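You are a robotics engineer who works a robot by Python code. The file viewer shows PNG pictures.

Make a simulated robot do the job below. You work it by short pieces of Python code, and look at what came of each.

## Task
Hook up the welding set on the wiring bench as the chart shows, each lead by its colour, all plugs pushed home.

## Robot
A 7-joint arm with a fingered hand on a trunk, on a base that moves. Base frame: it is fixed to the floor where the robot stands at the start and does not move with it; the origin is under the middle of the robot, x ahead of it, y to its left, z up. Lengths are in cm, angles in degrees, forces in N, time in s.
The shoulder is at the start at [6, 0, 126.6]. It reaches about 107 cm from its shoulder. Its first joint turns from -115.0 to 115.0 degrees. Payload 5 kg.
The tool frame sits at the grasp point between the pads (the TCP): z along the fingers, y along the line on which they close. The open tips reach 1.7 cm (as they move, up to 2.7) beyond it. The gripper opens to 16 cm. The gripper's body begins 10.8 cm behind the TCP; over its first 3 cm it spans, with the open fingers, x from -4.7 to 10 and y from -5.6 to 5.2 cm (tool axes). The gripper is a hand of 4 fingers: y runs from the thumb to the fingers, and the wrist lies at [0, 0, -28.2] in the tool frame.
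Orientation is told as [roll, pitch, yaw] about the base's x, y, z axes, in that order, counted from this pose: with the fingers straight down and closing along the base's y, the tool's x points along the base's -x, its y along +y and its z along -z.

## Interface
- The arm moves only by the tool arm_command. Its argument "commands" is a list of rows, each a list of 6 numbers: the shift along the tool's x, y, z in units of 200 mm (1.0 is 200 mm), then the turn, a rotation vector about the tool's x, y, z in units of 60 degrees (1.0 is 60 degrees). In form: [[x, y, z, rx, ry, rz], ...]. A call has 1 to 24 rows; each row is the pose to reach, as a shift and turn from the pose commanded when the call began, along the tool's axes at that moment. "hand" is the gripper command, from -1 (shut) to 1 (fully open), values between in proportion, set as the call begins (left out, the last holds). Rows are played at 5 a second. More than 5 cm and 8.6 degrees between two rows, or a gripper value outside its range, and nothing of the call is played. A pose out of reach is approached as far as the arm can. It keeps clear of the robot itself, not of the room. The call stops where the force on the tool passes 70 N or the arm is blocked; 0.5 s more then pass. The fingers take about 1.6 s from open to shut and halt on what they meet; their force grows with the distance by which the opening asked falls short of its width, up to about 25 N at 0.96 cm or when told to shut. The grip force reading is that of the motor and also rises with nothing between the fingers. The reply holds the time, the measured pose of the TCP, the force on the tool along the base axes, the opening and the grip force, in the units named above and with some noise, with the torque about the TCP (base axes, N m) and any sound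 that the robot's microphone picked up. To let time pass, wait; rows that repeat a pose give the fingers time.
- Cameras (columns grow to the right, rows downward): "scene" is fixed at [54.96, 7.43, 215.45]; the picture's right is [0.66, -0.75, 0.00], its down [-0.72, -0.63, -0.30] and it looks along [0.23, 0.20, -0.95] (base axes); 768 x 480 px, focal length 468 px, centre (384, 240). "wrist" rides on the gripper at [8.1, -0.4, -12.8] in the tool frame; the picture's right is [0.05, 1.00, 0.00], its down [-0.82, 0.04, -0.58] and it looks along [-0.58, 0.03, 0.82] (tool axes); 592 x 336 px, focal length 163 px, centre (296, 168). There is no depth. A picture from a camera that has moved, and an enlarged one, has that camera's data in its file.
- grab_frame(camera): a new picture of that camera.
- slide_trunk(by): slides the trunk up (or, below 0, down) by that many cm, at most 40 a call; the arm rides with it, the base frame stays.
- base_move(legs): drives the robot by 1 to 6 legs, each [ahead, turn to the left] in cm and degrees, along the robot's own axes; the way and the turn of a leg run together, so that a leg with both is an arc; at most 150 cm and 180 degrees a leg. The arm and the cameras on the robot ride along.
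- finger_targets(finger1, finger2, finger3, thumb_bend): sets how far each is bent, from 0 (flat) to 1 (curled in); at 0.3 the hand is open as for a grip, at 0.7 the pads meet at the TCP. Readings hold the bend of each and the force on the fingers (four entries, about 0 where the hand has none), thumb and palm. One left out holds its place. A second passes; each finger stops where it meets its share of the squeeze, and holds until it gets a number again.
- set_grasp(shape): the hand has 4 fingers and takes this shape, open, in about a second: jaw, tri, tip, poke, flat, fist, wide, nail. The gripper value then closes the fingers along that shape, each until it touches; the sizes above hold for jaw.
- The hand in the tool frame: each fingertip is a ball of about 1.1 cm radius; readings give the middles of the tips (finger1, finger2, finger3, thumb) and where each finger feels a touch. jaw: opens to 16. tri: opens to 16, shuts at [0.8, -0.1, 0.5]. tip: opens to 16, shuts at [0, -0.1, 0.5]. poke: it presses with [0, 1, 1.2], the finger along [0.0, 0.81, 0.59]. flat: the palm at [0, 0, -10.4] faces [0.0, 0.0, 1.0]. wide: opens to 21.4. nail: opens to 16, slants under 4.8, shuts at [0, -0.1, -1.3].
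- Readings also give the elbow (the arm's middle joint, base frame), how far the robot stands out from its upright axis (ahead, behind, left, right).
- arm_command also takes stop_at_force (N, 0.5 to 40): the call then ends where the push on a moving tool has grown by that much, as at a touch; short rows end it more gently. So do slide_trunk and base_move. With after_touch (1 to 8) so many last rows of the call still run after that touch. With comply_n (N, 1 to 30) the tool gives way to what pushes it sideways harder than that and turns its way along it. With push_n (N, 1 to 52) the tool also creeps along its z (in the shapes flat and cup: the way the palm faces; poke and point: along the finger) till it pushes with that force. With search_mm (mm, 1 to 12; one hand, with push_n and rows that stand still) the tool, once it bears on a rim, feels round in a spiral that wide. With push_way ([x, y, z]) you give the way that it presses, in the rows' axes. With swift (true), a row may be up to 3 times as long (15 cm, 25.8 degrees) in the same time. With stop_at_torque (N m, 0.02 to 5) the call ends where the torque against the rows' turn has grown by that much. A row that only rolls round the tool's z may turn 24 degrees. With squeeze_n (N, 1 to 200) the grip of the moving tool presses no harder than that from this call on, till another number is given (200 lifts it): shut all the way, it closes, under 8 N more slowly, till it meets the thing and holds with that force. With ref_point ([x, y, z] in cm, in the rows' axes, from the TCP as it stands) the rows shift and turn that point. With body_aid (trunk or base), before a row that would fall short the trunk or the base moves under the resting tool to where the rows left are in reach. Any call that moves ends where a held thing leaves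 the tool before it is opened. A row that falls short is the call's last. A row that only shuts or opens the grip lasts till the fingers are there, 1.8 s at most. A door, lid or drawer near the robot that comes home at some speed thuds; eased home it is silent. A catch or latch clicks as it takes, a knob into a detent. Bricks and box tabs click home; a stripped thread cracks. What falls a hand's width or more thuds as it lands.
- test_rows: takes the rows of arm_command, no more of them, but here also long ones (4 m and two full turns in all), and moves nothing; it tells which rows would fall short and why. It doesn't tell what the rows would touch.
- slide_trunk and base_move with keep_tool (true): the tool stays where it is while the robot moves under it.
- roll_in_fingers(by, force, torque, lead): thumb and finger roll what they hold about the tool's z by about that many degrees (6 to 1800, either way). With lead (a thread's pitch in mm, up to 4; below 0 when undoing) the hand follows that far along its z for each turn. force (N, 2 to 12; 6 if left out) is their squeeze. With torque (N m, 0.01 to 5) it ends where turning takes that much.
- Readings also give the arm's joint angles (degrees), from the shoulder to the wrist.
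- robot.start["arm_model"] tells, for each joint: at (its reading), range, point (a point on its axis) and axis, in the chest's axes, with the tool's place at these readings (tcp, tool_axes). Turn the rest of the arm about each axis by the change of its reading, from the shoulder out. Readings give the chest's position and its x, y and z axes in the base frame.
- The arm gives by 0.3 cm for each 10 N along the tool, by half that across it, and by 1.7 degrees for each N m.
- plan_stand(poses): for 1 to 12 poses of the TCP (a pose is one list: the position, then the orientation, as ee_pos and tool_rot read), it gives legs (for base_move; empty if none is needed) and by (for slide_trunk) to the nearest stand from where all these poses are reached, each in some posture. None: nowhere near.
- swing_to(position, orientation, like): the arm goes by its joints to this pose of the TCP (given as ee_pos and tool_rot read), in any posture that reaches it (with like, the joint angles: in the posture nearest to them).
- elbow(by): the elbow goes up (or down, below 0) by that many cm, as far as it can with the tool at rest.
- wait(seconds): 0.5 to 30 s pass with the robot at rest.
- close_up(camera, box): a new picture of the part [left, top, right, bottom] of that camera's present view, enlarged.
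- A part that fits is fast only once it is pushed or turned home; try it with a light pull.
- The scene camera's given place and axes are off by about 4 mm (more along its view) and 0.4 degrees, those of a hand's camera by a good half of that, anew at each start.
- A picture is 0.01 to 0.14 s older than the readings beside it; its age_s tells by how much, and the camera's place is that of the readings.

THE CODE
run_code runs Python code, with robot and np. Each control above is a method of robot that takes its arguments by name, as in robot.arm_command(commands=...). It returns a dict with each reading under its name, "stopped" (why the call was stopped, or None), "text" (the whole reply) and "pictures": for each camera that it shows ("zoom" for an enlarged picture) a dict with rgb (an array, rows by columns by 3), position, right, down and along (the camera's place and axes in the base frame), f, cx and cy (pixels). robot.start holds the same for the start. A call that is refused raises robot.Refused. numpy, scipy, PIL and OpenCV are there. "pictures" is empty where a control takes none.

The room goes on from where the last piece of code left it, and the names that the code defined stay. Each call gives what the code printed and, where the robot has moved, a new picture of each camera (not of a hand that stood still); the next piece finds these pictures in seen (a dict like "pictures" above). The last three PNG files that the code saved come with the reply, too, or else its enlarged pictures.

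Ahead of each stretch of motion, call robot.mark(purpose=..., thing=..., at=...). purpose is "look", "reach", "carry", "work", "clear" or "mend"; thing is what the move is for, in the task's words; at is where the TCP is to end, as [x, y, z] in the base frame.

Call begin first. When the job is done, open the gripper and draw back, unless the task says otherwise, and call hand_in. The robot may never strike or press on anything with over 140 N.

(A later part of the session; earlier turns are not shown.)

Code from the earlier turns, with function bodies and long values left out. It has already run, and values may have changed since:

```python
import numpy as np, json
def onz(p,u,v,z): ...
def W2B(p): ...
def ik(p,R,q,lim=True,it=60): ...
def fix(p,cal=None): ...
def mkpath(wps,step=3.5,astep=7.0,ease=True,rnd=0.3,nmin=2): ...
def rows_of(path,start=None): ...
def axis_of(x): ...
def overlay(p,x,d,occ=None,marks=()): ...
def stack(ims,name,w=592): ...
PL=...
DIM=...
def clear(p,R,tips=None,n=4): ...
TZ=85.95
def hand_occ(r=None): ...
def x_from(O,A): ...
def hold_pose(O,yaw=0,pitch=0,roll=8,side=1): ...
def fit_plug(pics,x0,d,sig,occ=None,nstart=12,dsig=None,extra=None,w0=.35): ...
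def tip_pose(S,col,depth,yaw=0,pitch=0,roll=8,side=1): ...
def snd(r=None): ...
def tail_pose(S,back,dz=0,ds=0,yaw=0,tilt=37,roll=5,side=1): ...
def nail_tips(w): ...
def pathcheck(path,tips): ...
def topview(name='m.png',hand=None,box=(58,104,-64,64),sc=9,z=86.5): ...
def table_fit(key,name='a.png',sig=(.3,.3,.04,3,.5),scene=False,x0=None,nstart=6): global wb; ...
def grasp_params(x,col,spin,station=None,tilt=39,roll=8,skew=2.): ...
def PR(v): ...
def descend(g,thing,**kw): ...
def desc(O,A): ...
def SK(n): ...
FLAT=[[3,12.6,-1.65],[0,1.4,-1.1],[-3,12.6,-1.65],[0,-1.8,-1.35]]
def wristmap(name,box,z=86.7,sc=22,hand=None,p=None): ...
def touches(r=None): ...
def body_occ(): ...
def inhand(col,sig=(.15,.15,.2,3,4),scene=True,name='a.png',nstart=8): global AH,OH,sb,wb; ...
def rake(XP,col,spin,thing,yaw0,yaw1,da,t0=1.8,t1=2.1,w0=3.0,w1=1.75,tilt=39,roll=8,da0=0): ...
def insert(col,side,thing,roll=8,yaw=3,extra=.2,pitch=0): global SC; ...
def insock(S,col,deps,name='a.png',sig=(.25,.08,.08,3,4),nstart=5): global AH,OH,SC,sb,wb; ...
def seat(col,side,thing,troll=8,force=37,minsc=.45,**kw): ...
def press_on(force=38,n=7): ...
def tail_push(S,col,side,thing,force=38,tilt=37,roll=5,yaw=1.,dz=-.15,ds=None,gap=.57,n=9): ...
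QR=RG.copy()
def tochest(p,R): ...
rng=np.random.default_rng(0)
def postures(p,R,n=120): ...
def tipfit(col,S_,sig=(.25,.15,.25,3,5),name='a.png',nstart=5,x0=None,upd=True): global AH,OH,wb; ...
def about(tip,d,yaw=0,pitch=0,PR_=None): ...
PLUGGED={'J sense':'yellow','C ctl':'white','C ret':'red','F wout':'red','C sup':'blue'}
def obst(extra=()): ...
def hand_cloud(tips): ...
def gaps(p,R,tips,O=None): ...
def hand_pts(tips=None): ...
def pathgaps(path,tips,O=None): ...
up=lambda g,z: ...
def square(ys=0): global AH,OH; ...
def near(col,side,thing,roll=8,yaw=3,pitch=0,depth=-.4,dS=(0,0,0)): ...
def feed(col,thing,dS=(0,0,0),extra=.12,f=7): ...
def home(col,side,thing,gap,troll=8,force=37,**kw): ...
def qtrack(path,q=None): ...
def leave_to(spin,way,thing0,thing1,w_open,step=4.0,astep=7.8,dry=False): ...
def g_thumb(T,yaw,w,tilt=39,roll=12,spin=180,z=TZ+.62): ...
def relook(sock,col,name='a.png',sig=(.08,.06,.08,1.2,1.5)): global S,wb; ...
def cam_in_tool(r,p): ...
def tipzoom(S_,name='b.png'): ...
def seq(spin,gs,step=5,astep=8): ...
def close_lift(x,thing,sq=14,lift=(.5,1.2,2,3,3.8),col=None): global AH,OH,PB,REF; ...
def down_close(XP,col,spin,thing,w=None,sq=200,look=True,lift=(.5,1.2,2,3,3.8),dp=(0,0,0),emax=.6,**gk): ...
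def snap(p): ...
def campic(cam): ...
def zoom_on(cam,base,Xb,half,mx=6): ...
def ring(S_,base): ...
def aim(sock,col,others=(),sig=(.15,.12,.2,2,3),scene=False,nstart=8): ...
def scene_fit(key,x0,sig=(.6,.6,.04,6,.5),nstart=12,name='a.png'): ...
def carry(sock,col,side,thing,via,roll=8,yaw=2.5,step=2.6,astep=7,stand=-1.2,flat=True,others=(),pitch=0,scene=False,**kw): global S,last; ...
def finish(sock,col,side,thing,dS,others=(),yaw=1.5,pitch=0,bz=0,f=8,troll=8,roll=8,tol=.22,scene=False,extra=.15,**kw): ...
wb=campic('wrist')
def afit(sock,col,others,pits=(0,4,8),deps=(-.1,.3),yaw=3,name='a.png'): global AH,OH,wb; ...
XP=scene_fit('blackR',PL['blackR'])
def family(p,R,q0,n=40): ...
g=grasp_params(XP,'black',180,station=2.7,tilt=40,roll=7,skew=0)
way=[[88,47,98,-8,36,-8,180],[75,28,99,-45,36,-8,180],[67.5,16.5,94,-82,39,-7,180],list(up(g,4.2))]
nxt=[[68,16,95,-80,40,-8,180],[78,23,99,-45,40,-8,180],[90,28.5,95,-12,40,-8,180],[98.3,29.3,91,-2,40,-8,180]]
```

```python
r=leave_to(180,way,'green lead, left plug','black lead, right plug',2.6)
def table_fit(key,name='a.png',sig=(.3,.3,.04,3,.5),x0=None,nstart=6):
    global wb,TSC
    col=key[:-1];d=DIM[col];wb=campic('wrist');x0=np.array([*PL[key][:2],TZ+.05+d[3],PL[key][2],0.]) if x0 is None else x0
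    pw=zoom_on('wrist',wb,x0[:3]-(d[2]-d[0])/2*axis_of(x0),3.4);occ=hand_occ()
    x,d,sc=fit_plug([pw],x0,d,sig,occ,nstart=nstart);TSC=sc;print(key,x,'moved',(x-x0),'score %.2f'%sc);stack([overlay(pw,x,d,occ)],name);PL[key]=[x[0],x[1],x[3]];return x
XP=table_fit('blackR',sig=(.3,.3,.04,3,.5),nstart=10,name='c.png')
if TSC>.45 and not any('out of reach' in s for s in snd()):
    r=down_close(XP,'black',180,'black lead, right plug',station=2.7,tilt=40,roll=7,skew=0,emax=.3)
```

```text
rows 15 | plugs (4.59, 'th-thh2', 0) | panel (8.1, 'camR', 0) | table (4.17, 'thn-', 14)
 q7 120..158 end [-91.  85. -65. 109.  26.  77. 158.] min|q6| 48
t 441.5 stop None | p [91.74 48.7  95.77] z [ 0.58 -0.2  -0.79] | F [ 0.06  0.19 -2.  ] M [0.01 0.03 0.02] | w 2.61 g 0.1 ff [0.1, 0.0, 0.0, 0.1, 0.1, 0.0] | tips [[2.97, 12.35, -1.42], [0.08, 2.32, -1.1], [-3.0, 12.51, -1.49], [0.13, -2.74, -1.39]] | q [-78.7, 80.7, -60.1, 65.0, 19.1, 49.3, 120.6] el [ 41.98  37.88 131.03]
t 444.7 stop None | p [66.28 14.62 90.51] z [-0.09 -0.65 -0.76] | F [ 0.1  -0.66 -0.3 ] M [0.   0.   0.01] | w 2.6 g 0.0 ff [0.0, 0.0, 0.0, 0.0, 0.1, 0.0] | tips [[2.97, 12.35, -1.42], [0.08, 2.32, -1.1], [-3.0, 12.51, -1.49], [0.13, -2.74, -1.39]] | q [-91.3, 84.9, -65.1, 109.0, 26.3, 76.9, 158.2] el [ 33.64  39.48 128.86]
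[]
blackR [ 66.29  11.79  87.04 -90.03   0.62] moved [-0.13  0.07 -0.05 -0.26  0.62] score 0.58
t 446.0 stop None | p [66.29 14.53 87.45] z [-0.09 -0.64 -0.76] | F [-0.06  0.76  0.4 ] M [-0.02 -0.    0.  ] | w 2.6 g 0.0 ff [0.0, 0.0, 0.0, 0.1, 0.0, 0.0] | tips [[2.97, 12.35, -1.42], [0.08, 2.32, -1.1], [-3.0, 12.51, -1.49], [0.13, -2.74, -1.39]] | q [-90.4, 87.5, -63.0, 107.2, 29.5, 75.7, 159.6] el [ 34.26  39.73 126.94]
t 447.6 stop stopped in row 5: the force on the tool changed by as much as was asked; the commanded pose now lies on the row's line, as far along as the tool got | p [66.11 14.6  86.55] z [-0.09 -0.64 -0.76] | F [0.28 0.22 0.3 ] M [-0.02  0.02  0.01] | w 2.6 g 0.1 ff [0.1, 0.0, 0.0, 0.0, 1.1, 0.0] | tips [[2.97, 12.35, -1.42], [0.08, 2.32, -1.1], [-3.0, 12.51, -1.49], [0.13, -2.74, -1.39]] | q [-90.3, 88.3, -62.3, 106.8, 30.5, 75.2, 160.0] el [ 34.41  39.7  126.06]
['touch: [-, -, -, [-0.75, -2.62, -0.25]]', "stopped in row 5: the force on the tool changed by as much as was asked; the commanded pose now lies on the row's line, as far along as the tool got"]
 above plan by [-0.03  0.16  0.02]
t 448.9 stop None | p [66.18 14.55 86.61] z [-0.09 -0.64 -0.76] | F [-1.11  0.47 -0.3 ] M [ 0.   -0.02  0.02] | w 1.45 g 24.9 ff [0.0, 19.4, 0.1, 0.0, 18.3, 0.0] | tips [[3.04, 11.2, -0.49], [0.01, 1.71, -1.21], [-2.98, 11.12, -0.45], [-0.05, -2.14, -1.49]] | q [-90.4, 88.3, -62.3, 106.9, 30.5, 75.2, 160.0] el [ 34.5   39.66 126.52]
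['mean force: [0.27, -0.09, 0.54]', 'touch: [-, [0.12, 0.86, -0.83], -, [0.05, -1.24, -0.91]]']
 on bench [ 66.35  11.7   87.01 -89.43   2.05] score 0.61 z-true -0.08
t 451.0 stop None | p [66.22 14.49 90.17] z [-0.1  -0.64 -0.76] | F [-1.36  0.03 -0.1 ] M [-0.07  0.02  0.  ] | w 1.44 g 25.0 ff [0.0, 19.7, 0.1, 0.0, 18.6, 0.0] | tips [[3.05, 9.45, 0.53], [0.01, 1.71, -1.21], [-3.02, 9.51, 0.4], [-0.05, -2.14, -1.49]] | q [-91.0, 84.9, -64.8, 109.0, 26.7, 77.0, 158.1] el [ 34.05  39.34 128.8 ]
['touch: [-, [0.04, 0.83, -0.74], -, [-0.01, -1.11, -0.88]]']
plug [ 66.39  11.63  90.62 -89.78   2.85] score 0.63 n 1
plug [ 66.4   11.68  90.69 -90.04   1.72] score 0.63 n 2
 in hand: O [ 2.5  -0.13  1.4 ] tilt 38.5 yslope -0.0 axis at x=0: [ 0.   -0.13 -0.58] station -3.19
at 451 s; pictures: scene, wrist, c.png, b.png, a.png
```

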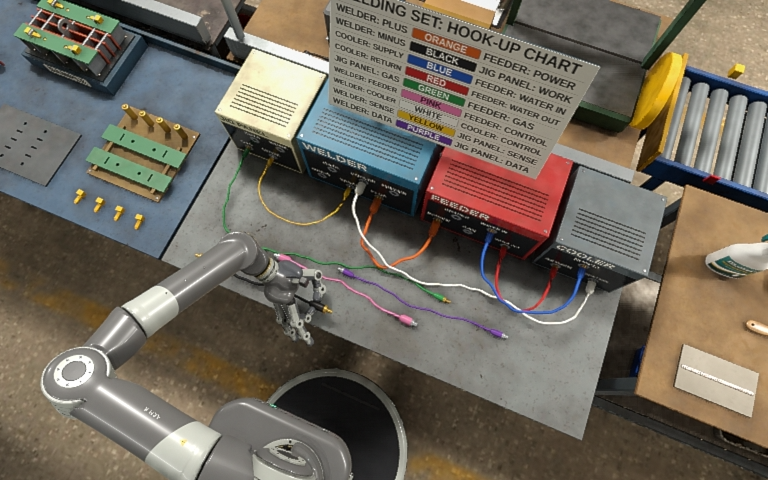

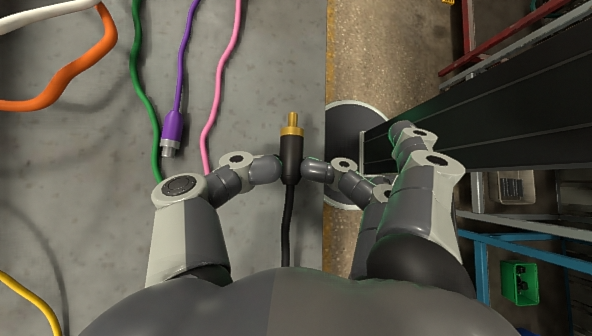

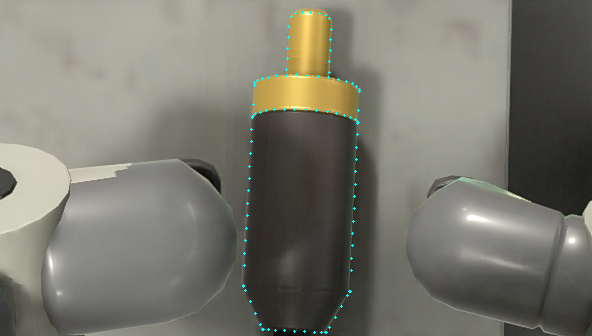

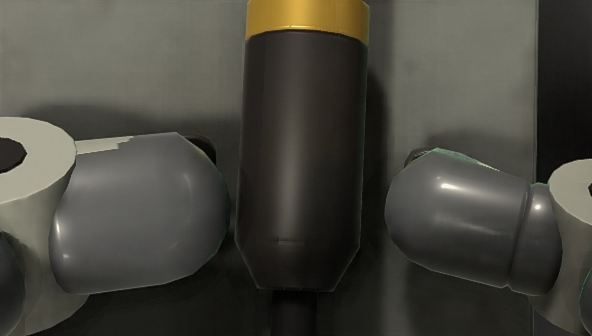

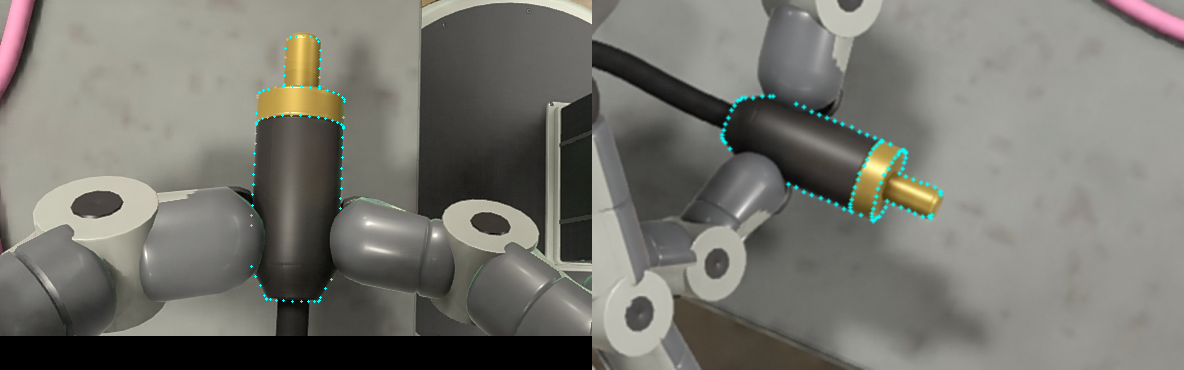

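```python
S=SK('W minus');SHUT=[[3,9.45,.45],[0,.8,-1.4],[-3,9.45,.45],[0,-1.3,-1.6]]
for ro in(4,8,12):print(ro,'ins',gaps(*tip_pose(S,'black',1,-1.5,0,ro,-1),FLAT),'| tail open',gaps(*tail_pose(S,7.1,-.15,0,1,37,ro,-1),nail_tips(2.9))[:20],'| shut',gaps(*tail_pose(S,5.4,-.15,0,1,37,ro,-1),SHUT)[:20])
via=[[70,14,96,-75],[82,20.5,100,-45],[91,28,95,-12]]
path=mkpath([hold_pose(v[:3],v[3],0,7,-1) for v in via]+[tip_pose(S,'black',-1.2,-2,0,7,-1)],2.6,7);qtrack(path);pathgaps(path,FLAT);tr=robot.test_rows(commands=rows_of(path))['text'].split('\n')[0];print(tr)
```

```text
4 ins plugs 0.28 f32 | panel 1.35 f1 | table 3.74 f3 | tail open plugs 1.09 f32 | pan | shut plugs -0.63 f1 | pan
8 ins plugs 0.76 f1 | panel 1.34 f1 | table 4.00 thn- | tail open plugs 1.46 f32 | pan | shut plugs -0.41 f3-f32 |
12 ins plugs 0.27 f1 | panel 1.33 f1 | table 3.91 thh2 | tail open plugs 1.43 f1 | pane | shut plugs -0.44 f3-f32 |
 q7 105..157 end [-64.  67. -41.  94.  34.   7. 105.] min|q6| 7
 rows 18 | plugs (-0.47, 'f1', 14) | panel (3.65, 'f1', 17) | table (3.99, 'f2n-', 17)
every row is in reach
at 451 s; pictures: scene, wrist
```

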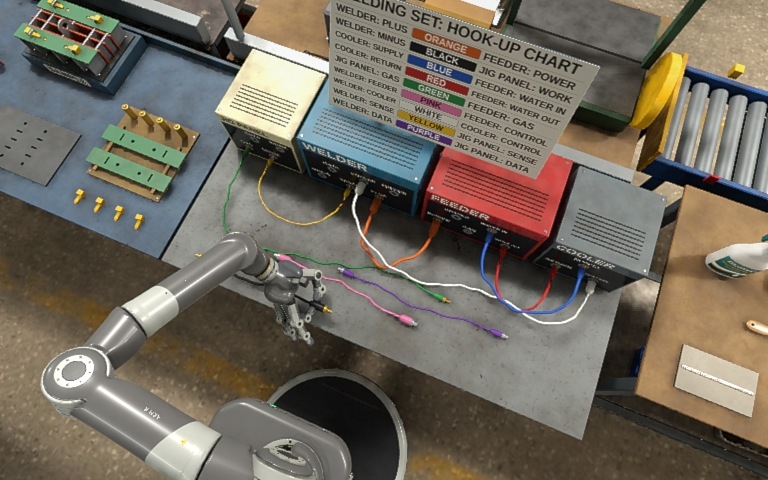

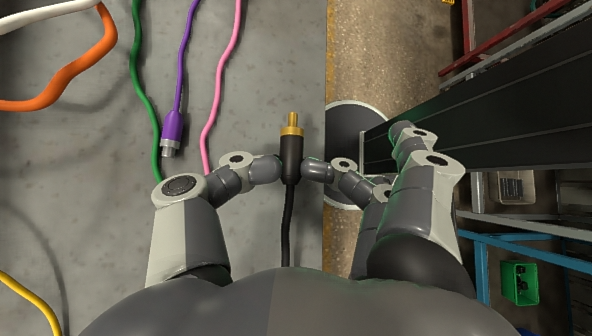

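```python
via=[[70,14.5,96,-75],[81,25,99.5,-40],[90,32,94.5,-10],[95,31.3,91.4,-3]]
path=mkpath([hold_pose(v[:3],v[3],0,7,-1) for v in via]+[tip_pose(S,'black',-1.2,-2,0,7,-1)],2.6,7);pathgaps(path,FLAT)
dS=carry('W minus','black',-1,'black lead, right plug',via=via,yaw=1.5,roll=7,others=['W data'],step=2.6)
```

```text
rows 18 | plugs (1.31, 'f32', 17) | panel (3.65, 'f1', 17) | table (3.99, 'f2n-', 17)
 rows 18 | plugs (1.29, 'f1', 17) | panel (3.54, 'f1', 17) | table (3.99, 'f2n-', 17)
t 456.2 stop None | p [95.93 29.51 90.71] z [ 0.62 -0.11 -0.77] | F [ 0.35  0.1  -1.1 ] M [ 0.03 -0.01 -0.01] | w 13.51 g 17.7 ff [0.0, 18.0, 0.0, 0.0, 18.1, 0.1] | tips [[2.97, 12.59, -1.66], [-0.01, 1.55, -1.21], [-3.03, 12.36, -1.49], [0.04, -2.11, -1.42]] | q [-63.9, 66.7, -40.9, 94.1, 34.3, 6.0, 104.2] el [ 49.51  32.54 139.67]
['touch: [-, [0.31, 0.88, -0.43], -, [0.02, -1.2, -0.57]]']
plug [98.87 29.6  91.26 -1.95  9.41] score 0.57 n 1
 in hand: O [ 2.65 -0.09  1.4 ] tilt 29.4 yslope 1.8 axis at x=0: [ 0.   -0.19 -0.09] station -3.04
   W minus [-0.02 -0.07 -0.07] inl 1.00
   W data [ 0.   -0.11 -0.07] inl 0.99
  dS [-0.02 -0.08 -0.07]
 tip-socket [-1.21  0.18  0.65] yaw,pitch [-1.95  9.41]
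at 456 s; pictures: scene, wrist, a.png
```

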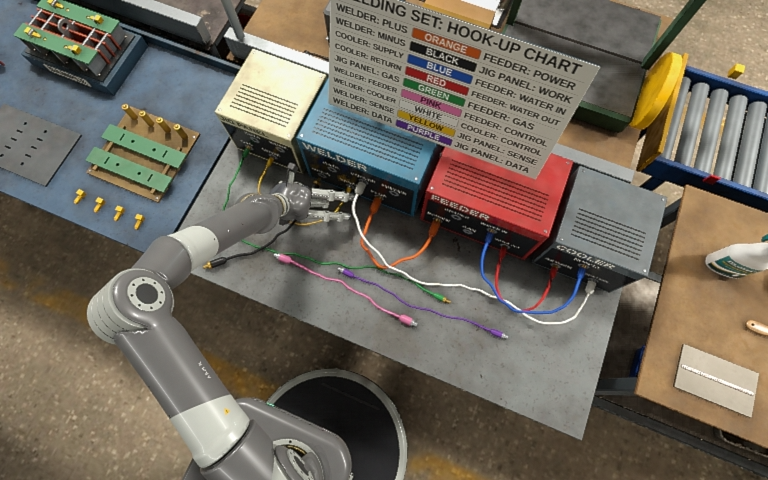

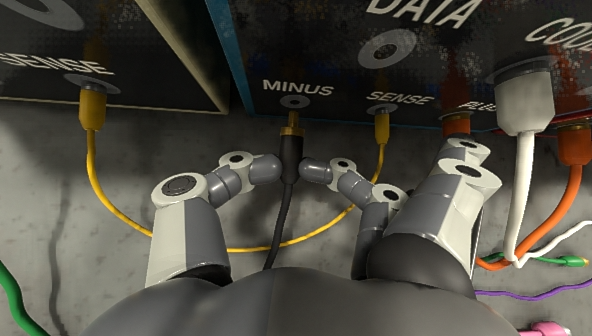

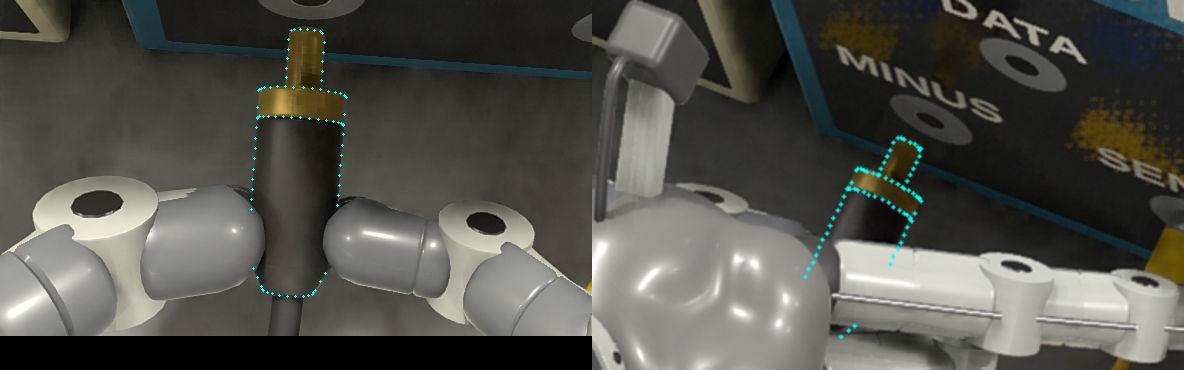

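```python
print(gaps(*tip_pose(S,'black',1,-1.5,3,7,-1),FLAT))
r=near('black',-1,'black lead, right plug',yaw=1.5,pitch=3,depth=-.38,dS=dS,roll=7)
dS=aim('W minus','black',['W data']);tipzoom(S+dS)
```

```text
plugs 0.89 f1 | panel 0.85 f1 | table 4.22 f2n-
t 457.3 stop None | p [96.68 29.4  90.51] z [ 0.53 -0.1  -0.84] | F [ 0.47  0.48 -0.9 ] M [-0.04  0.04 -0.03] | w 13.51 g 18.0 ff [0.0, 17.9, 0.1, 0.0, 18.2, 0.0] | tips [[2.97, 12.59, -1.66], [-0.01, 1.55, -1.21], [-3.03, 12.36, -1.49], [0.04, -2.11, -1.42]] | q [-58.5, 65.2, -38.2, 89.6, 30.0, 14.7, 98.8] el [ 52.29  30.42 140.19]
 tip-socket [-0.4   0.12 -0.05] yaw,pitch [-1.44  3.07]
plug [99.66 29.52 90.75 -1.51  3.34] score 0.61 n 1
 in hand: O [ 2.66 -0.08  1.38] tilt 29.1 yslope 1.9 axis at x=0: [ 0.   -0.18 -0.1 ] station -3.04
   W minus [-0.05  0.13 -0.1 ] inl 0.90
   W data [-0.04  0.1  -0.09] inl 1.00
  dS [-0.05  0.12 -0.1 ]
 tip-socket [-0.37 -0.09  0.01] yaw,pitch [-1.51  3.34]
at 457 s; pictures: scene, wrist, a.png, b.png
```

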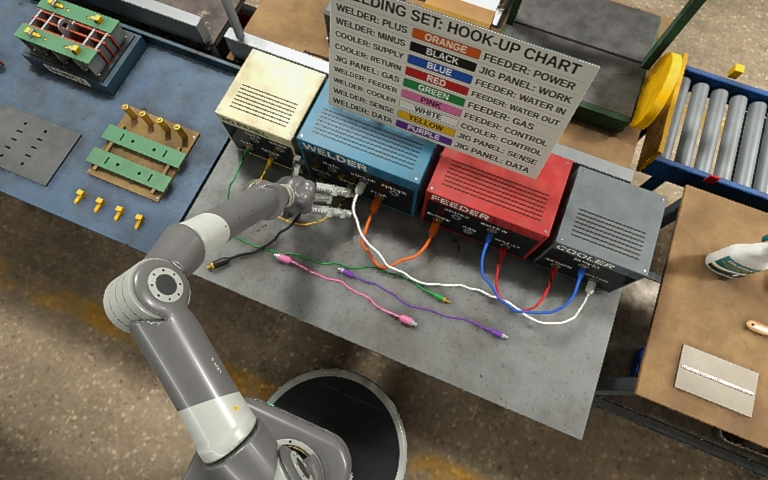

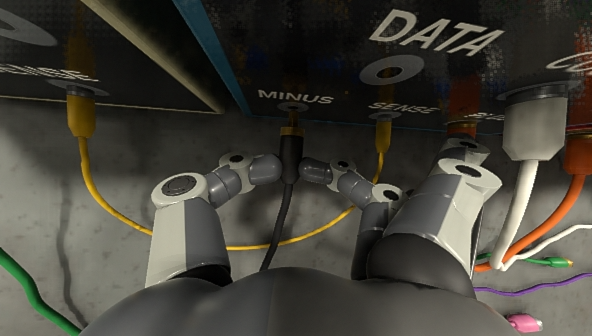

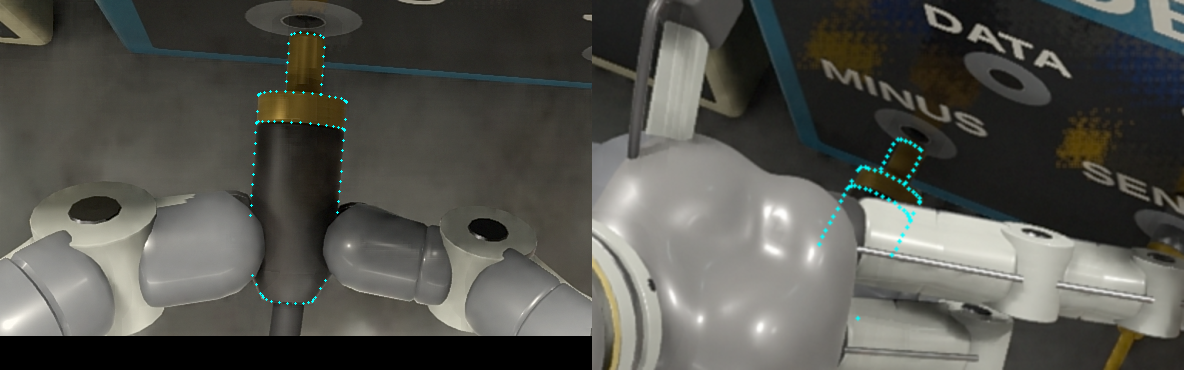

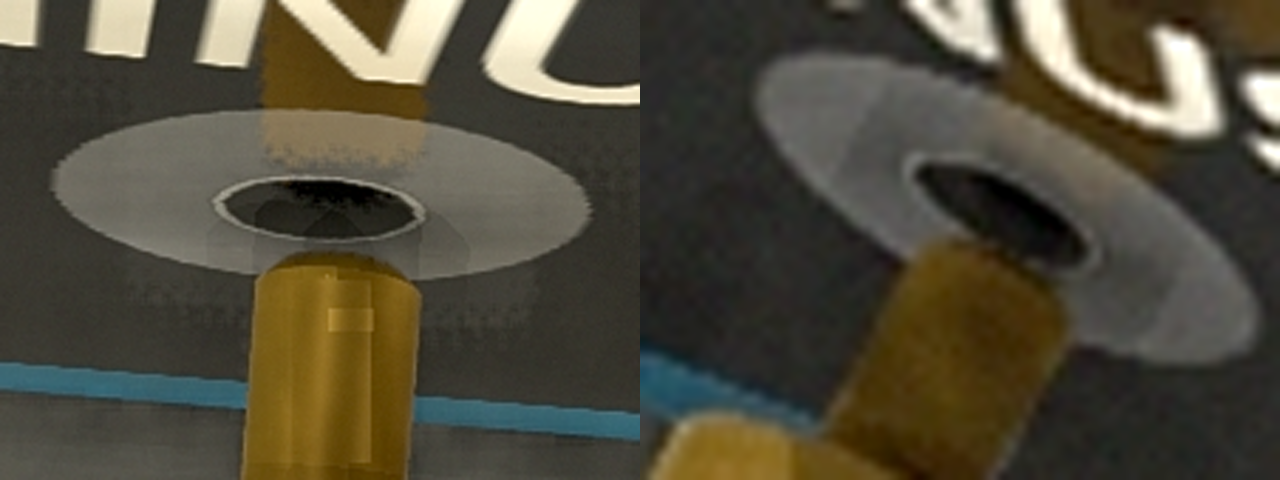

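```python
gap=feed('black','black lead, right plug',dS=dS+[0,.02,0],f=9,extra=.17)
if gap<1.0 and SC>.4: ok=home('black',-1,'black lead, right plug',min(gap,.75),troll=12)
else: tipzoom(S,'c.png')
```

```text
tip-socket [-0.37 -0.11  0.01] yaw,pitch [-1.51  3.34]
t 459.2 stop None | p [98.05 29.28 90.44] z [ 0.53 -0.1  -0.84] | F [-5.82 -0.08  0.7 ] M [ 0.05 -0.03 -0.01] | w 13.52 g 19.7 ff [0.0, 19.5, 0.0, 0.0, 19.5, 0.0] | tips [[2.97, 12.59, -1.66], [0.03, 1.58, -1.33], [-3.03, 12.36, -1.49], [0.04, -2.11, -1.42]] | q [-57.4, 66.3, -38.5, 87.0, 29.5, 16.2, 98.3] el [ 52.99  30.41 139.46]
['touch: [-, [0.27, 0.92, -0.34], -, [0.0, -1.24, -0.48]]']
 tip-socket [ 0.95 -0.1  -0.16] yaw,pitch [-1.51  3.34]
gap 0.57 score 0.57 [(1.39, 0.29), (0.96, 0.3), (0.57, 0.57)]
 tip-socket [ 0.92 -0.06 -0.09] yaw,pitch [-0.93  4.78]
t 460.6 stop None | p [95.41 28.98 90.05] z [ 0.59 -0.17 -0.78] | F [-0.6   0.41  1.1 ] M [0.05 0.02 0.02] | w 2.9 g 0.0 ff [0.0, 0.0, 0.0, 0.0, 0.0, 0.1] | tips [[2.99, 12.49, -1.44], [0.03, 2.45, -1.12], [-3.0, 12.51, -1.49], [0.0, -2.74, -1.47]] | q [-67.3, 70.4, -45.4, 92.3, 31.5, 12.7, 104.8] el [ 48.34  34.12 137.23]
 off by [-0.13 -0.   -0.25]
t 463.9 stop None | p [96.41 29.12 89.56] z [ 0.59 -0.17 -0.79] | F [-37.34  -1.12  -0.3 ] M [ 0.02 -0.31  0.07] | w 0.54 g 24.2 ff [0.0, 18.3, 0.1, 0.0, 13.7, 0.1] | tips [[3.01, 9.46, 0.43], [-0.03, 0.91, -1.48], [-3.05, 9.49, 0.37], [0.06, -1.48, -1.58]] | q [-65.6, 72.0, -45.5, 89.0, 31.1, 14.7, 104.2] el [ 49.32  34.   136.51]
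['mean force: [-16.8, -5.7, 0.2]', 'touch: [-, [0.58, 0.28, -0.55], -, [0.71, -0.63, -0.45]]', 'heard: snap']
gap -0.06 score 0.58 [(0.64, 0.35), (-0.06, 0.58)]
 tip-socket [1.56 0.04 0.05] yaw,pitch [0.91 3.32]
SNAP
at 464 s; pictures: scene, wrist, b.png, a.png
```

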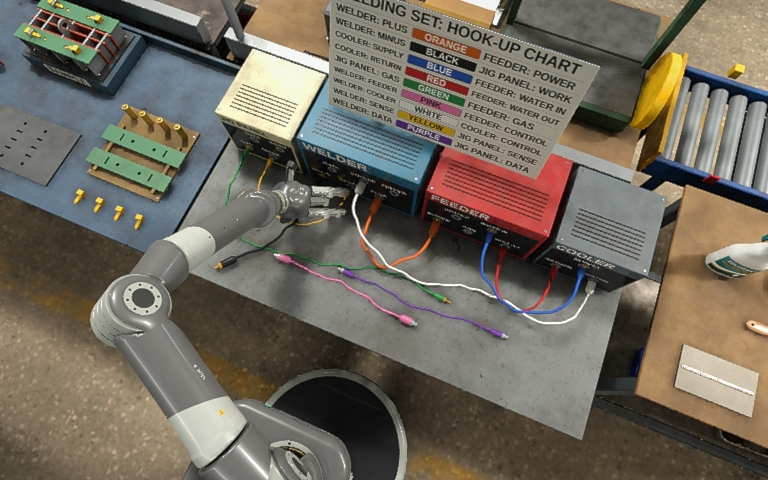

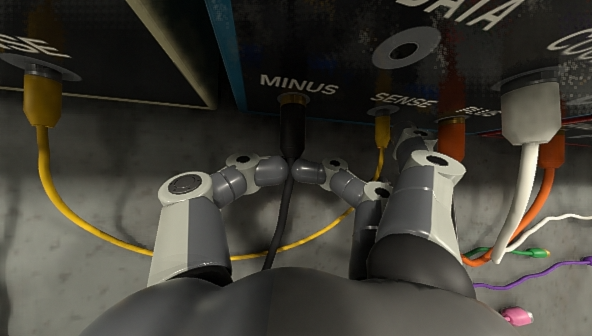

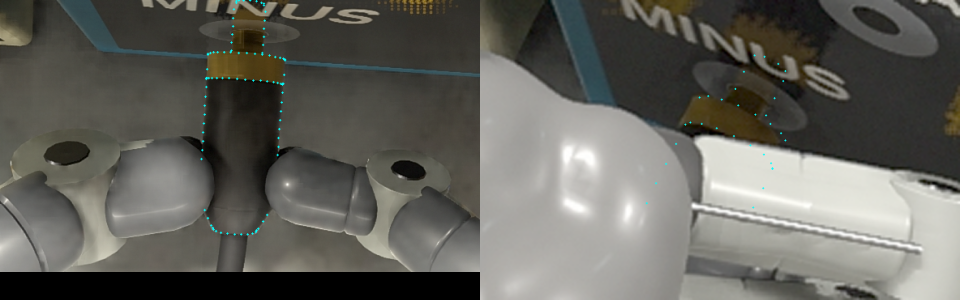

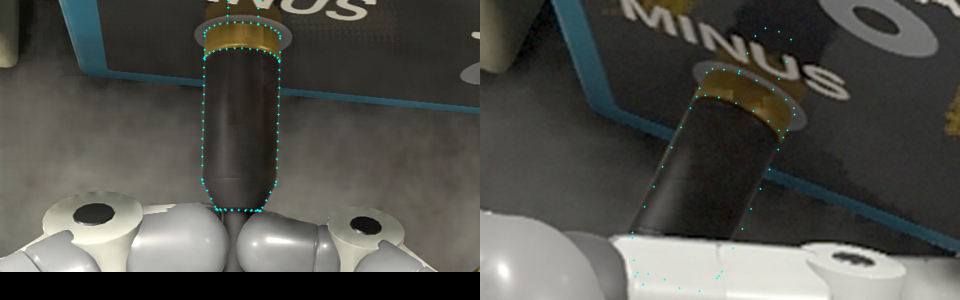

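```python
PLUGGED['W minus']='black'
sb=campic('scene');a_=W2B(onz(fix(sb),220,266,87.1));b_=W2B(onz(fix(sb),236,259,87.1));print(a_,b_)
XP=scene_fit('blackL',[a_[0],a_[1],np.degrees(np.arctan2(*(a_-b_)[[1,0]]))],nstart=16)
g=grasp_params(XP,'black',180,station=2.9,tilt=41,roll=8,skew=0);print(g);W=clear(*PR(g),tips=nail_tips(2.6))
topview('m.png',hand=[W],box=(58,100,20,64),sc=18)
way=[[86,31,97,15,36,-8,180],[74,40,96,g[3]-20,39,-8,180],list(up(g,4.2))]
nxt=[[73,47,94,g[3]-20,40,-8,180],[82,47,99,65,40,-8,180],[92,42.5,98.5,15,40,-8,180],[98.3,41.4,98,-2,40,-8,180]]
seq(180,way+[g]);seq(180,way+[g]+nxt)
```

```text
[66.38 45.39 87.1 ] [69.94 42.19 87.1 ]
blackL [ 66.32  45.49  87.08 140.47   0.12] score 0.63
[ 68.55  43.65  86.57 140.47  41.    -8.   180.  ]
 panel: [(15.73, 'w2'), (19.88, 'w1'), (20.33, 'box'), (21.56, 'f3')]  table: [(-0.06, 'thn-'), (0.12, 'thh2'), (0.21, 'f2n-'), (0.22, 'th'), (0.39, 'f3')]
 q7 -15..99 end [ 14.  96.  69.  89. -68.  60. -15.] min|q6| 2
   every row is in reach
 q7 -14..163 end [ -12.   73.   54.   75. -128.   78.  161.] min|q6| 2
   every row is in reach
at 464 s; pictures: scene, wrist, a.png, m.png
```

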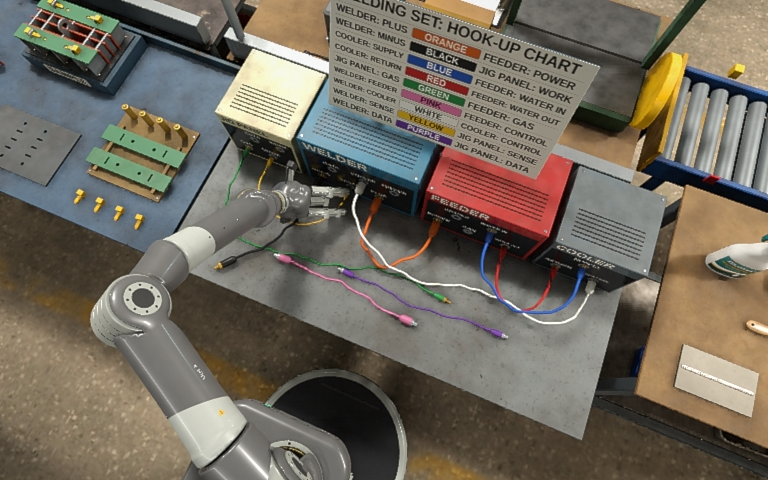

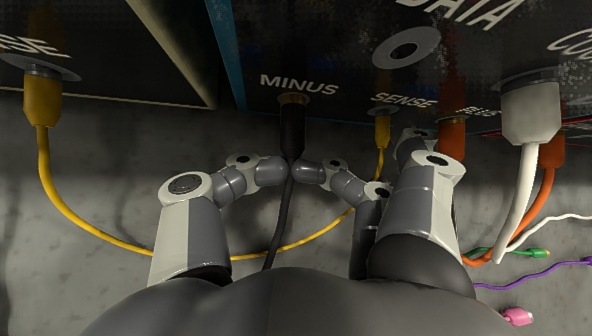

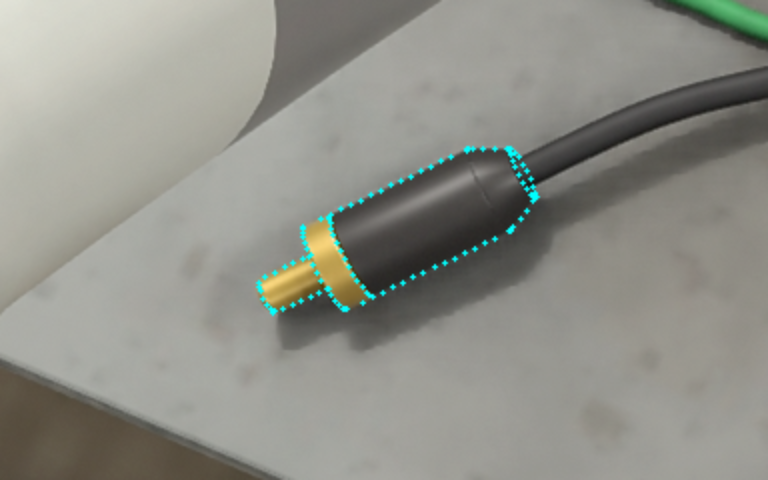

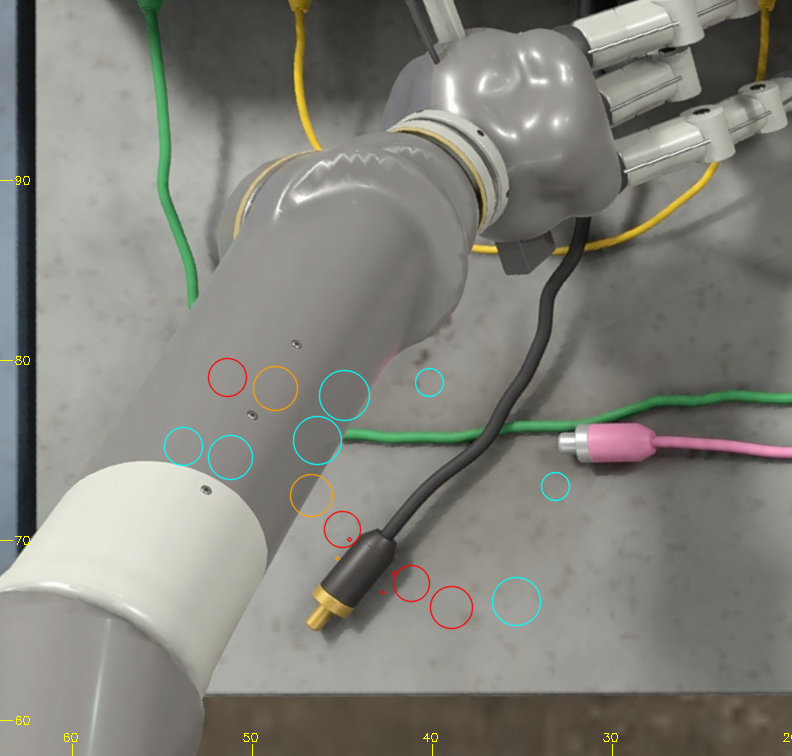

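```python
r=leave_to(180,way,'black lead, right plug','black lead, left plug',2.6)
XP=table_fit('blackL',sig=(.5,.5,.04,4,.5),nstart=12,name='c.png')
if TSC>.45 and not any('out of reach' in s for s in snd()):
    r=down_close(XP,'black',180,'black lead, left plug',station=3.0,tilt=41,roll=8,skew=0,emax=.3)
```

```text
rows 20 | plugs (2.32, 'f1', 0) | panel (7.74, 'f1', 0) | table (4.14, 'thn-', 19)
 q7 -14..104 end [ 15.  92.  71.  92. -67.  62. -14.] min|q6| 0
t 465.2 stop None | p [89.99 30.16 95.27] z [ 0.62 -0.04 -0.79] | F [ 0.66  0.41 -0.2 ] M [ 0.   -0.02  0.  ] | w 2.61 g 0.0 ff [0.0, 0.0, 0.0, 0.1, 0.1, 0.1] | tips [[2.98, 12.26, -1.38], [0.01, 2.43, -1.12], [-3.0, 11.96, -1.04], [-0.01, -2.56, -1.46]] | q [-65.8, 53.9, -36.5, 107.6, 30.0, -1.3, 97.0] el [ 46.88  29.79 147.29]
t 469.8 stop None | p [68.85 43.73 90.75] z [-0.44  0.5  -0.75] | F [ 1.04 -0.03  0.6 ] M [-0.    0.02 -0.01] | w 2.56 g 0.0 ff [0.0, 0.0, 0.0, 0.0, 0.1, 0.1] | tips [[3.0, 12.55, -1.55], [0.01, 2.43, -1.12], [-2.99, 12.45, -1.56], [-0.01, -2.56, -1.46]] | q [15.1, 93.3, 71.5, 91.2, -67.8, 61.7, -13.8] el [ 69.49  -5.71 124.48]
[]
blackL [ 66.23  45.49  87.05 139.18   0.64] moved [-0.09 -0.01 -0.04 -1.3   0.64] score 0.59
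t 470.9 stop None | p [68.65 43.75 87.54] z [-0.43  0.51 -0.75] | F [ 0.13 -0.25 -1.2 ] M [ 0.01 -0.    0.05] | w 2.56 g 0.0 ff [0.0, 0.0, 0.1, 0.1, 0.0, 0.0] | tips [[3.0, 12.55, -1.55], [0.01, 2.43, -1.12], [-2.99, 12.45, -1.56], [-0.01, -2.56, -1.46]] | q [14.9, 95.5, 69.2, 90.6, -68.2, 58.2, -12.9] el [ 68.93  -5.53 122.78]
t 472.4 stop stopped in row 5: the force on the tool changed by as much as was asked; the commanded pose now lies on the row's line, as far along as the tool got | p [68.67 43.72 86.71] z [-0.42  0.51 -0.75] | F [-0.5  -0.57  0.8 ] M [ 0.01 -0.03 -0.05] | w 2.56 g 0.0 ff [0.1, 0.0, 0.0, 0.0, 0.9, 0.0] | tips [[3.0, 12.55, -1.55], [0.01, 2.43, -1.12], [-2.99, 12.45, -1.56], [-0.01, -2.56, -1.46]] | q [14.7, 96.0, 68.6, 90.1, -68.1, 57.6, -13.3] el [ 69.34  -5.46 122.59]
['touch: [-, -, -, [-0.76, -2.69, -0.25]]', "stopped in row 5: the force on the tool changed by as much as was asked; the commanded pose now lies on the row's line, as far along as the tool got"]
 above plan by [0.11 0.04 0.18]
t 473.7 stop None | p [68.91 43.81 86.84] z [-0.42  0.52 -0.75] | F [3.41 0.77 3.3 ] M [ 0.26 -0.42 -0.21] | w 1.39 g 25.3 ff [0.1, 20.3, 0.1, 0.0, 21.4, 0.1] | tips [[3.03, 11.08, -0.3], [0.02, 1.68, -1.18], [-3.04, 12.15, -1.14], [-0.05, -2.15, -1.37]] | q [14.9, 96.0, 68.6, 90.5, -68.4, 57.0, -13.0] el [ 68.84  -5.73 122.51]
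['mean force: [0.75, 0.21, 1.13]', 'touch: [-, [0.12, 1.0, -0.72], -, [-0.05, -1.21, -1.01]]']
 on bench [ 66.52  45.65  87.13 138.06  -8.56] score 0.42 z-true 0.04
t 475.2 stop None | p [68.53 43.82 90.49] z [-0.43  0.51 -0.75] | F [-0.09  0.03 -2.2 ] M [ 0.   -0.02 -0.01] | w 1.26 g 24.6 ff [0.0, 20.8, 0.0, 0.0, 22.0, 0.1] | tips [[2.93, 9.71, 0.4], [-0.03, 1.74, -1.11], [-2.97, 10.81, -0.15], [-0.05, -2.15, -1.37]] | q [15.3, 92.5, 70.2, 92.7, -66.6, 58.6, -11.6] el [ 69.25  -6.04 124.75]
['touch: [-, [0.15, 1.05, -0.7], -, [-0.03, -1.26, -0.89]]']
plug [ 66.18  45.62  90.72 139.85   0.82] score 0.63 n 1
plug [ 66.22  45.57  90.87 140.05   0.22] score 0.61 n 2
 in hand: O [ 2.45 -0.13  1.59] tilt 40.6 yslope -0.9 axis at x=0: [ 0.   -0.08 -0.51] station -3.22
at 475 s; pictures: scene, wrist, c.png, b.png, a.png
```

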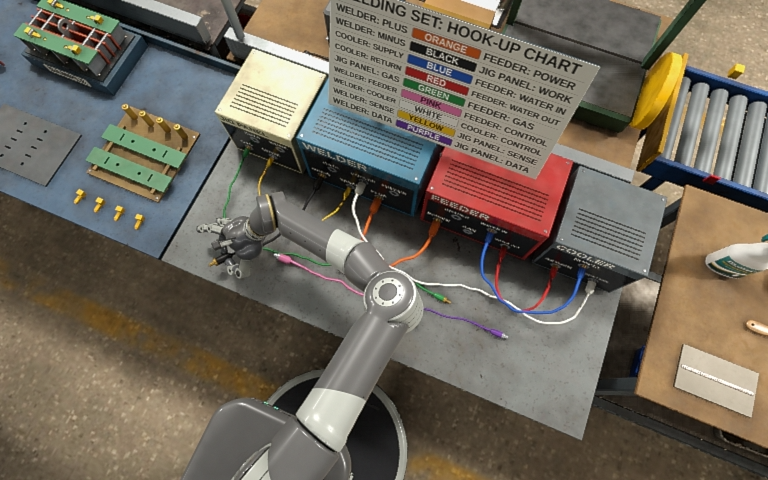

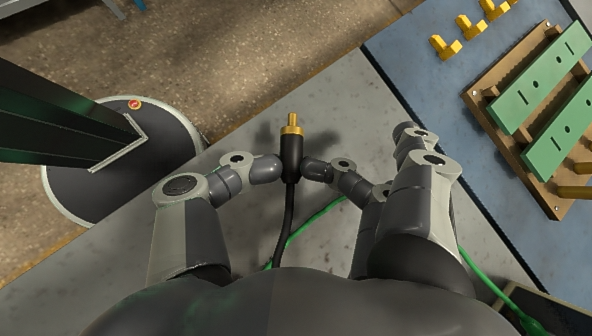

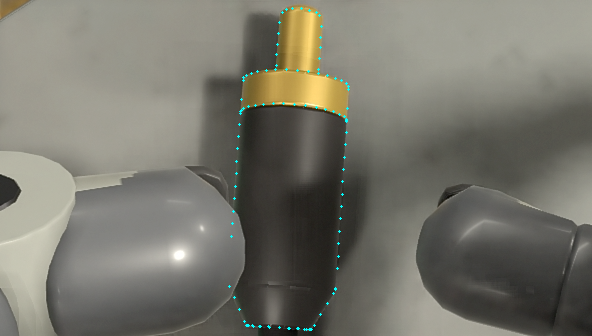

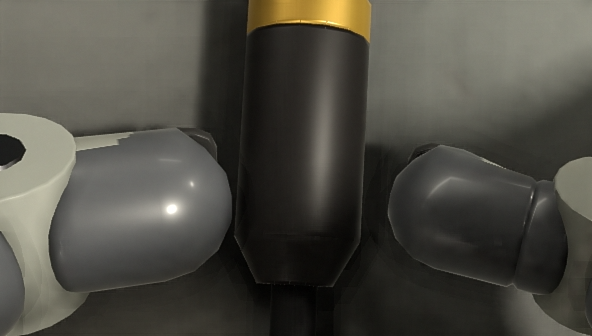

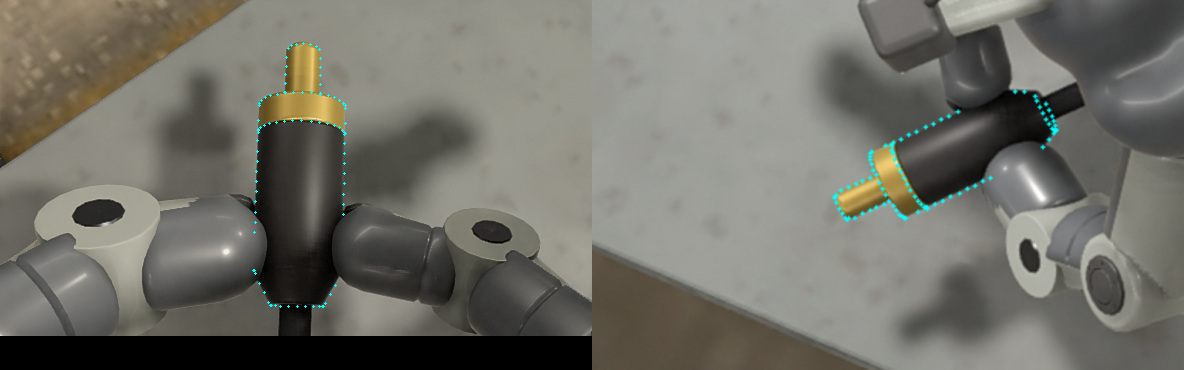

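```python
via=[[70,50,94,115],[81,51,98.5,65],[91,44.5,98.8,18]];S=SK('J work')
path=mkpath([hold_pose(v[:3],v[3],0,8,-1) for v in via]+[tip_pose(S,'black',-1.2,-2,0,8,-1)],2.6,7);qtrack(path);pathgaps(path,FLAT);tr=robot.test_rows(commands=rows_of(path[:24]))['text'].split('\n')[0];print(tr)
if 'every row' in tr:
    dS=carry('J work','black',-1,'black lead, left plug',via=via,yaw=1.5,pitch=-2,others=['J data','W data'],step=2.6,astep=7.4)
```

```text
q7 -7..113 end [-77.  76. -58.  79.  30.  31. 113.] min|q6| 2
 rows 23 | plugs (6.16, 'thh2', 22) | panel (4.07, 'f1', 22) | table (4.39, 'thn-', 0)
every row is in reach
 rows 22 | plugs (6.35, 'thh2', 21) | panel (3.81, 'f1', 21) | table (4.41, 'thn-', 0)
t 481.2 stop None | p [96.   41.71 97.8 ] z [ 0.62 -0.13 -0.77] | F [-0.    0.32 -0.7 ] M [ 0.   -0.03  0.04] | w 13.44 g 21.4 ff [0.0, 20.2, 0.0, 0.1, 21.3, 0.0] | tips [[2.99, 12.64, -1.6], [-0.03, 1.74, -1.11], [-2.99, 12.57, -1.59], [-0.05, -1.95, -1.38]] | q [-75.2, 74.0, -55.6, 78.3, 27.6, 31.1, 111.2] el [ 44.08  36.6  136.78]
['touch: [-, [0.15, 0.98, -0.53], -, [0.05, -1.08, -0.67]]']
plug [98.97 41.83 97.89  0.12 -0.42] score 0.62 n 1
 in hand: O [ 2.39 -0.18  1.77] tilt 38.9 yslope -1.7 axis at x=0: [ 0.   -0.09 -0.16] station -3.07
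   J work [ 0.14  0.07 -0.04] inl 1.00
   J data [0.11 0.1  0.1 ] inl 1.00
   W data [ 0.14 -0.04 -0.  ] inl 0.99
  dS [0.13 0.05 0.  ]
 tip-socket [-1.21  0.33 -0.06] yaw,pitch [ 0.12 -0.42]
at 481 s; pictures: scene, wrist, a.png
```

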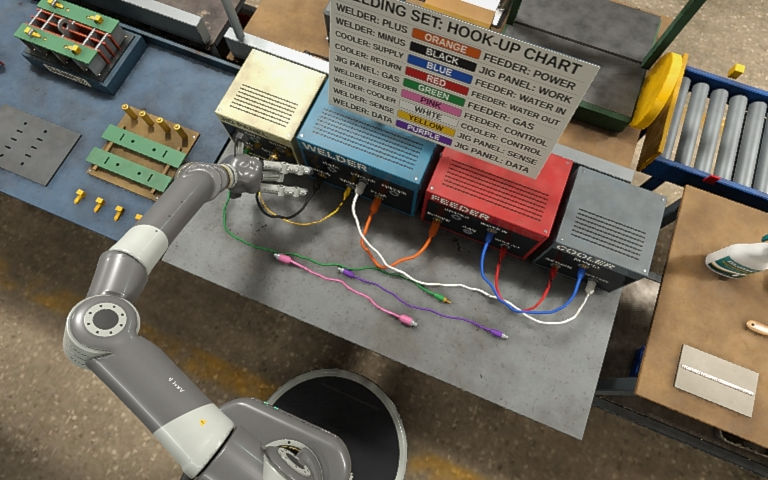

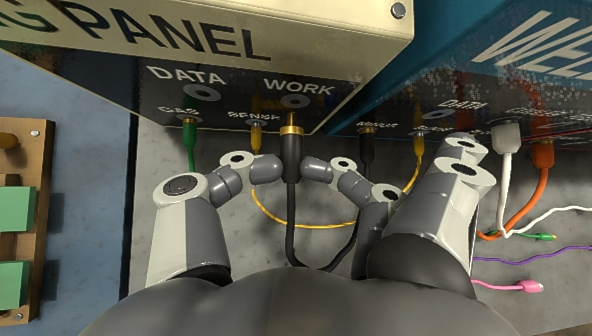

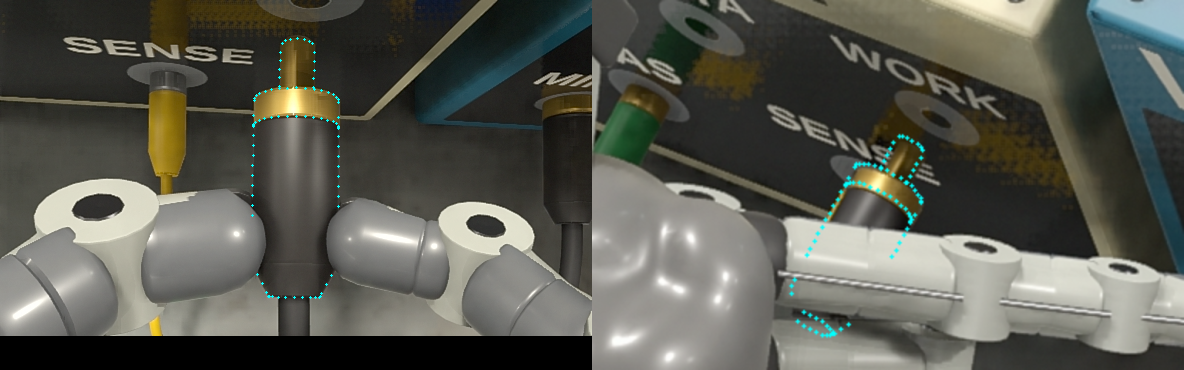

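```python
ok=finish('J work','black',-1,'black lead, left plug',dS+[0,0,-.02],['J data'],yaw=1,pitch=1,f=9,extra=.17)
```

```text
t 482.2 stop None | p [96.73 41.32 97.5 ] z [ 0.64 -0.14 -0.75] | F [-0.61  1.99 -1.  ] M [0.01 0.01 0.  ] | w 13.44 g 20.9 ff [0.0, 20.2, 0.0, 0.0, 21.3, 0.0] | tips [[2.99, 12.64, -1.6], [-0.03, 1.74, -1.11], [-2.99, 12.57, -1.59], [-0.05, -1.95, -1.38]] | q [-75.4, 75.9, -57.2, 77.2, 27.9, 31.2, 113.7] el [ 44.2   36.88 135.74]
 tip-socket [-0.48 -0.19 -0.22] yaw,pitch [-1.48  1.18]
plug [99.72 41.35 97.66 -1.48  2.14] score 0.62 n 1
 in hand: O [ 2.4  -0.18  1.79] tilt 38.0 yslope -1.6 axis at x=0: [ 0.   -0.1  -0.08] station -3.04
   J work [ 0.03 -0.02 -0.25] inl 0.91
   J data [-0.    0.01 -0.12] inl 1.00
  dS [ 0.02 -0.01 -0.2 ]
 tip-socket [-0.34 -0.13 -0.02] yaw,pitch [-1.48  2.14]
 tip-socket [-0.34 -0.13 -0.02] yaw,pitch [-1.48  2.14]
 tip-socket [-0.34 -0.13 -0.02] yaw,pitch [-1.48  2.14]
t 483.7 stop None | p [98.   41.57 97.86] z [ 0.64 -0.14 -0.75] | F [-4.02  0.91 -1.5 ] M [ 0.02 -0.01 -0.01] | w 13.44 g 21.9 ff [0.0, 21.0, 0.1, 0.0, 22.0, 0.0] | tips [[2.99, 12.64, -1.6], [-0.03, 1.74, -1.11], [-2.99, 12.57, -1.59], [-0.05, -1.95, -1.38]] | q [-73.7, 76.5, -57.4, 74.5, 27.3, 32.7, 113.2] el [ 45.18  36.56 135.27]
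['touch: [-, [0.12, 0.99, -0.6], -, [-0.07, -1.11, -0.76]]']
 tip-socket [0.94 0.1  0.14] yaw,pitch [-1.54  2.15]
gap 0.60 score 0.55 [(1.3, 0.31), (1.15, 0.32), (0.6, 0.55)]
 tip-socket [ 0.9   0.05 -0.11] yaw,pitch [-1.89 -1.96]
t 485.2 stop None | p [95.58 40.8  96.76] z [ 0.6  -0.12 -0.79] | F [0.6  0.22 0.2 ] M [-0.   -0.04  0.01] | w 2.85 g 0.1 ff [0.0, 0.1, 0.0, 0.0, 0.1, 0.0] | tips [[3.0, 12.45, -1.51], [-0.04, 2.56, -1.23], [-2.99, 12.5, -1.55], [0.02, -2.72, -1.43]] | q [-74.1, 72.9, -53.6, 79.5, 28.2, 30.2, 109.1] el [ 44.44  36.16 137.11]
 off by [-0.36  0.21  0.03]
t 488.5 stop None | p [96.35 41.16 96.47] z [ 0.59 -0.12 -0.79] | F [-37.21  -2.64   0.2 ] M [-0.   -0.2   0.12] | w 0.55 g 24.8 ff [0.0, 14.4, 0.0, 0.0, 17.1, 0.0] | tips [[3.07, 9.5, 0.49], [0.01, 1.05, -1.38], [-3.01, 9.55, 0.42], [-0.05, -1.53, -1.59]] | q [-72.0, 74.3, -53.4, 75.8, 27.7, 32.2, 108.8] el [ 45.84  35.75 136.15]
['mean force: [-17.03, -6.16, 0.14]', 'touch: [-, [0.58, 0.16, -0.53], -, [0.7, -0.6, -0.49]]', 'heard: snap']
gap 0.14 score 0.53 [(0.81, 0.31), (0.14, 0.53)]
 tip-socket [1.36 0.   0.04] yaw,pitch [0.09 2.19]
SNAP
at 489 s; pictures: scene, wrist, b.png, a.png
```

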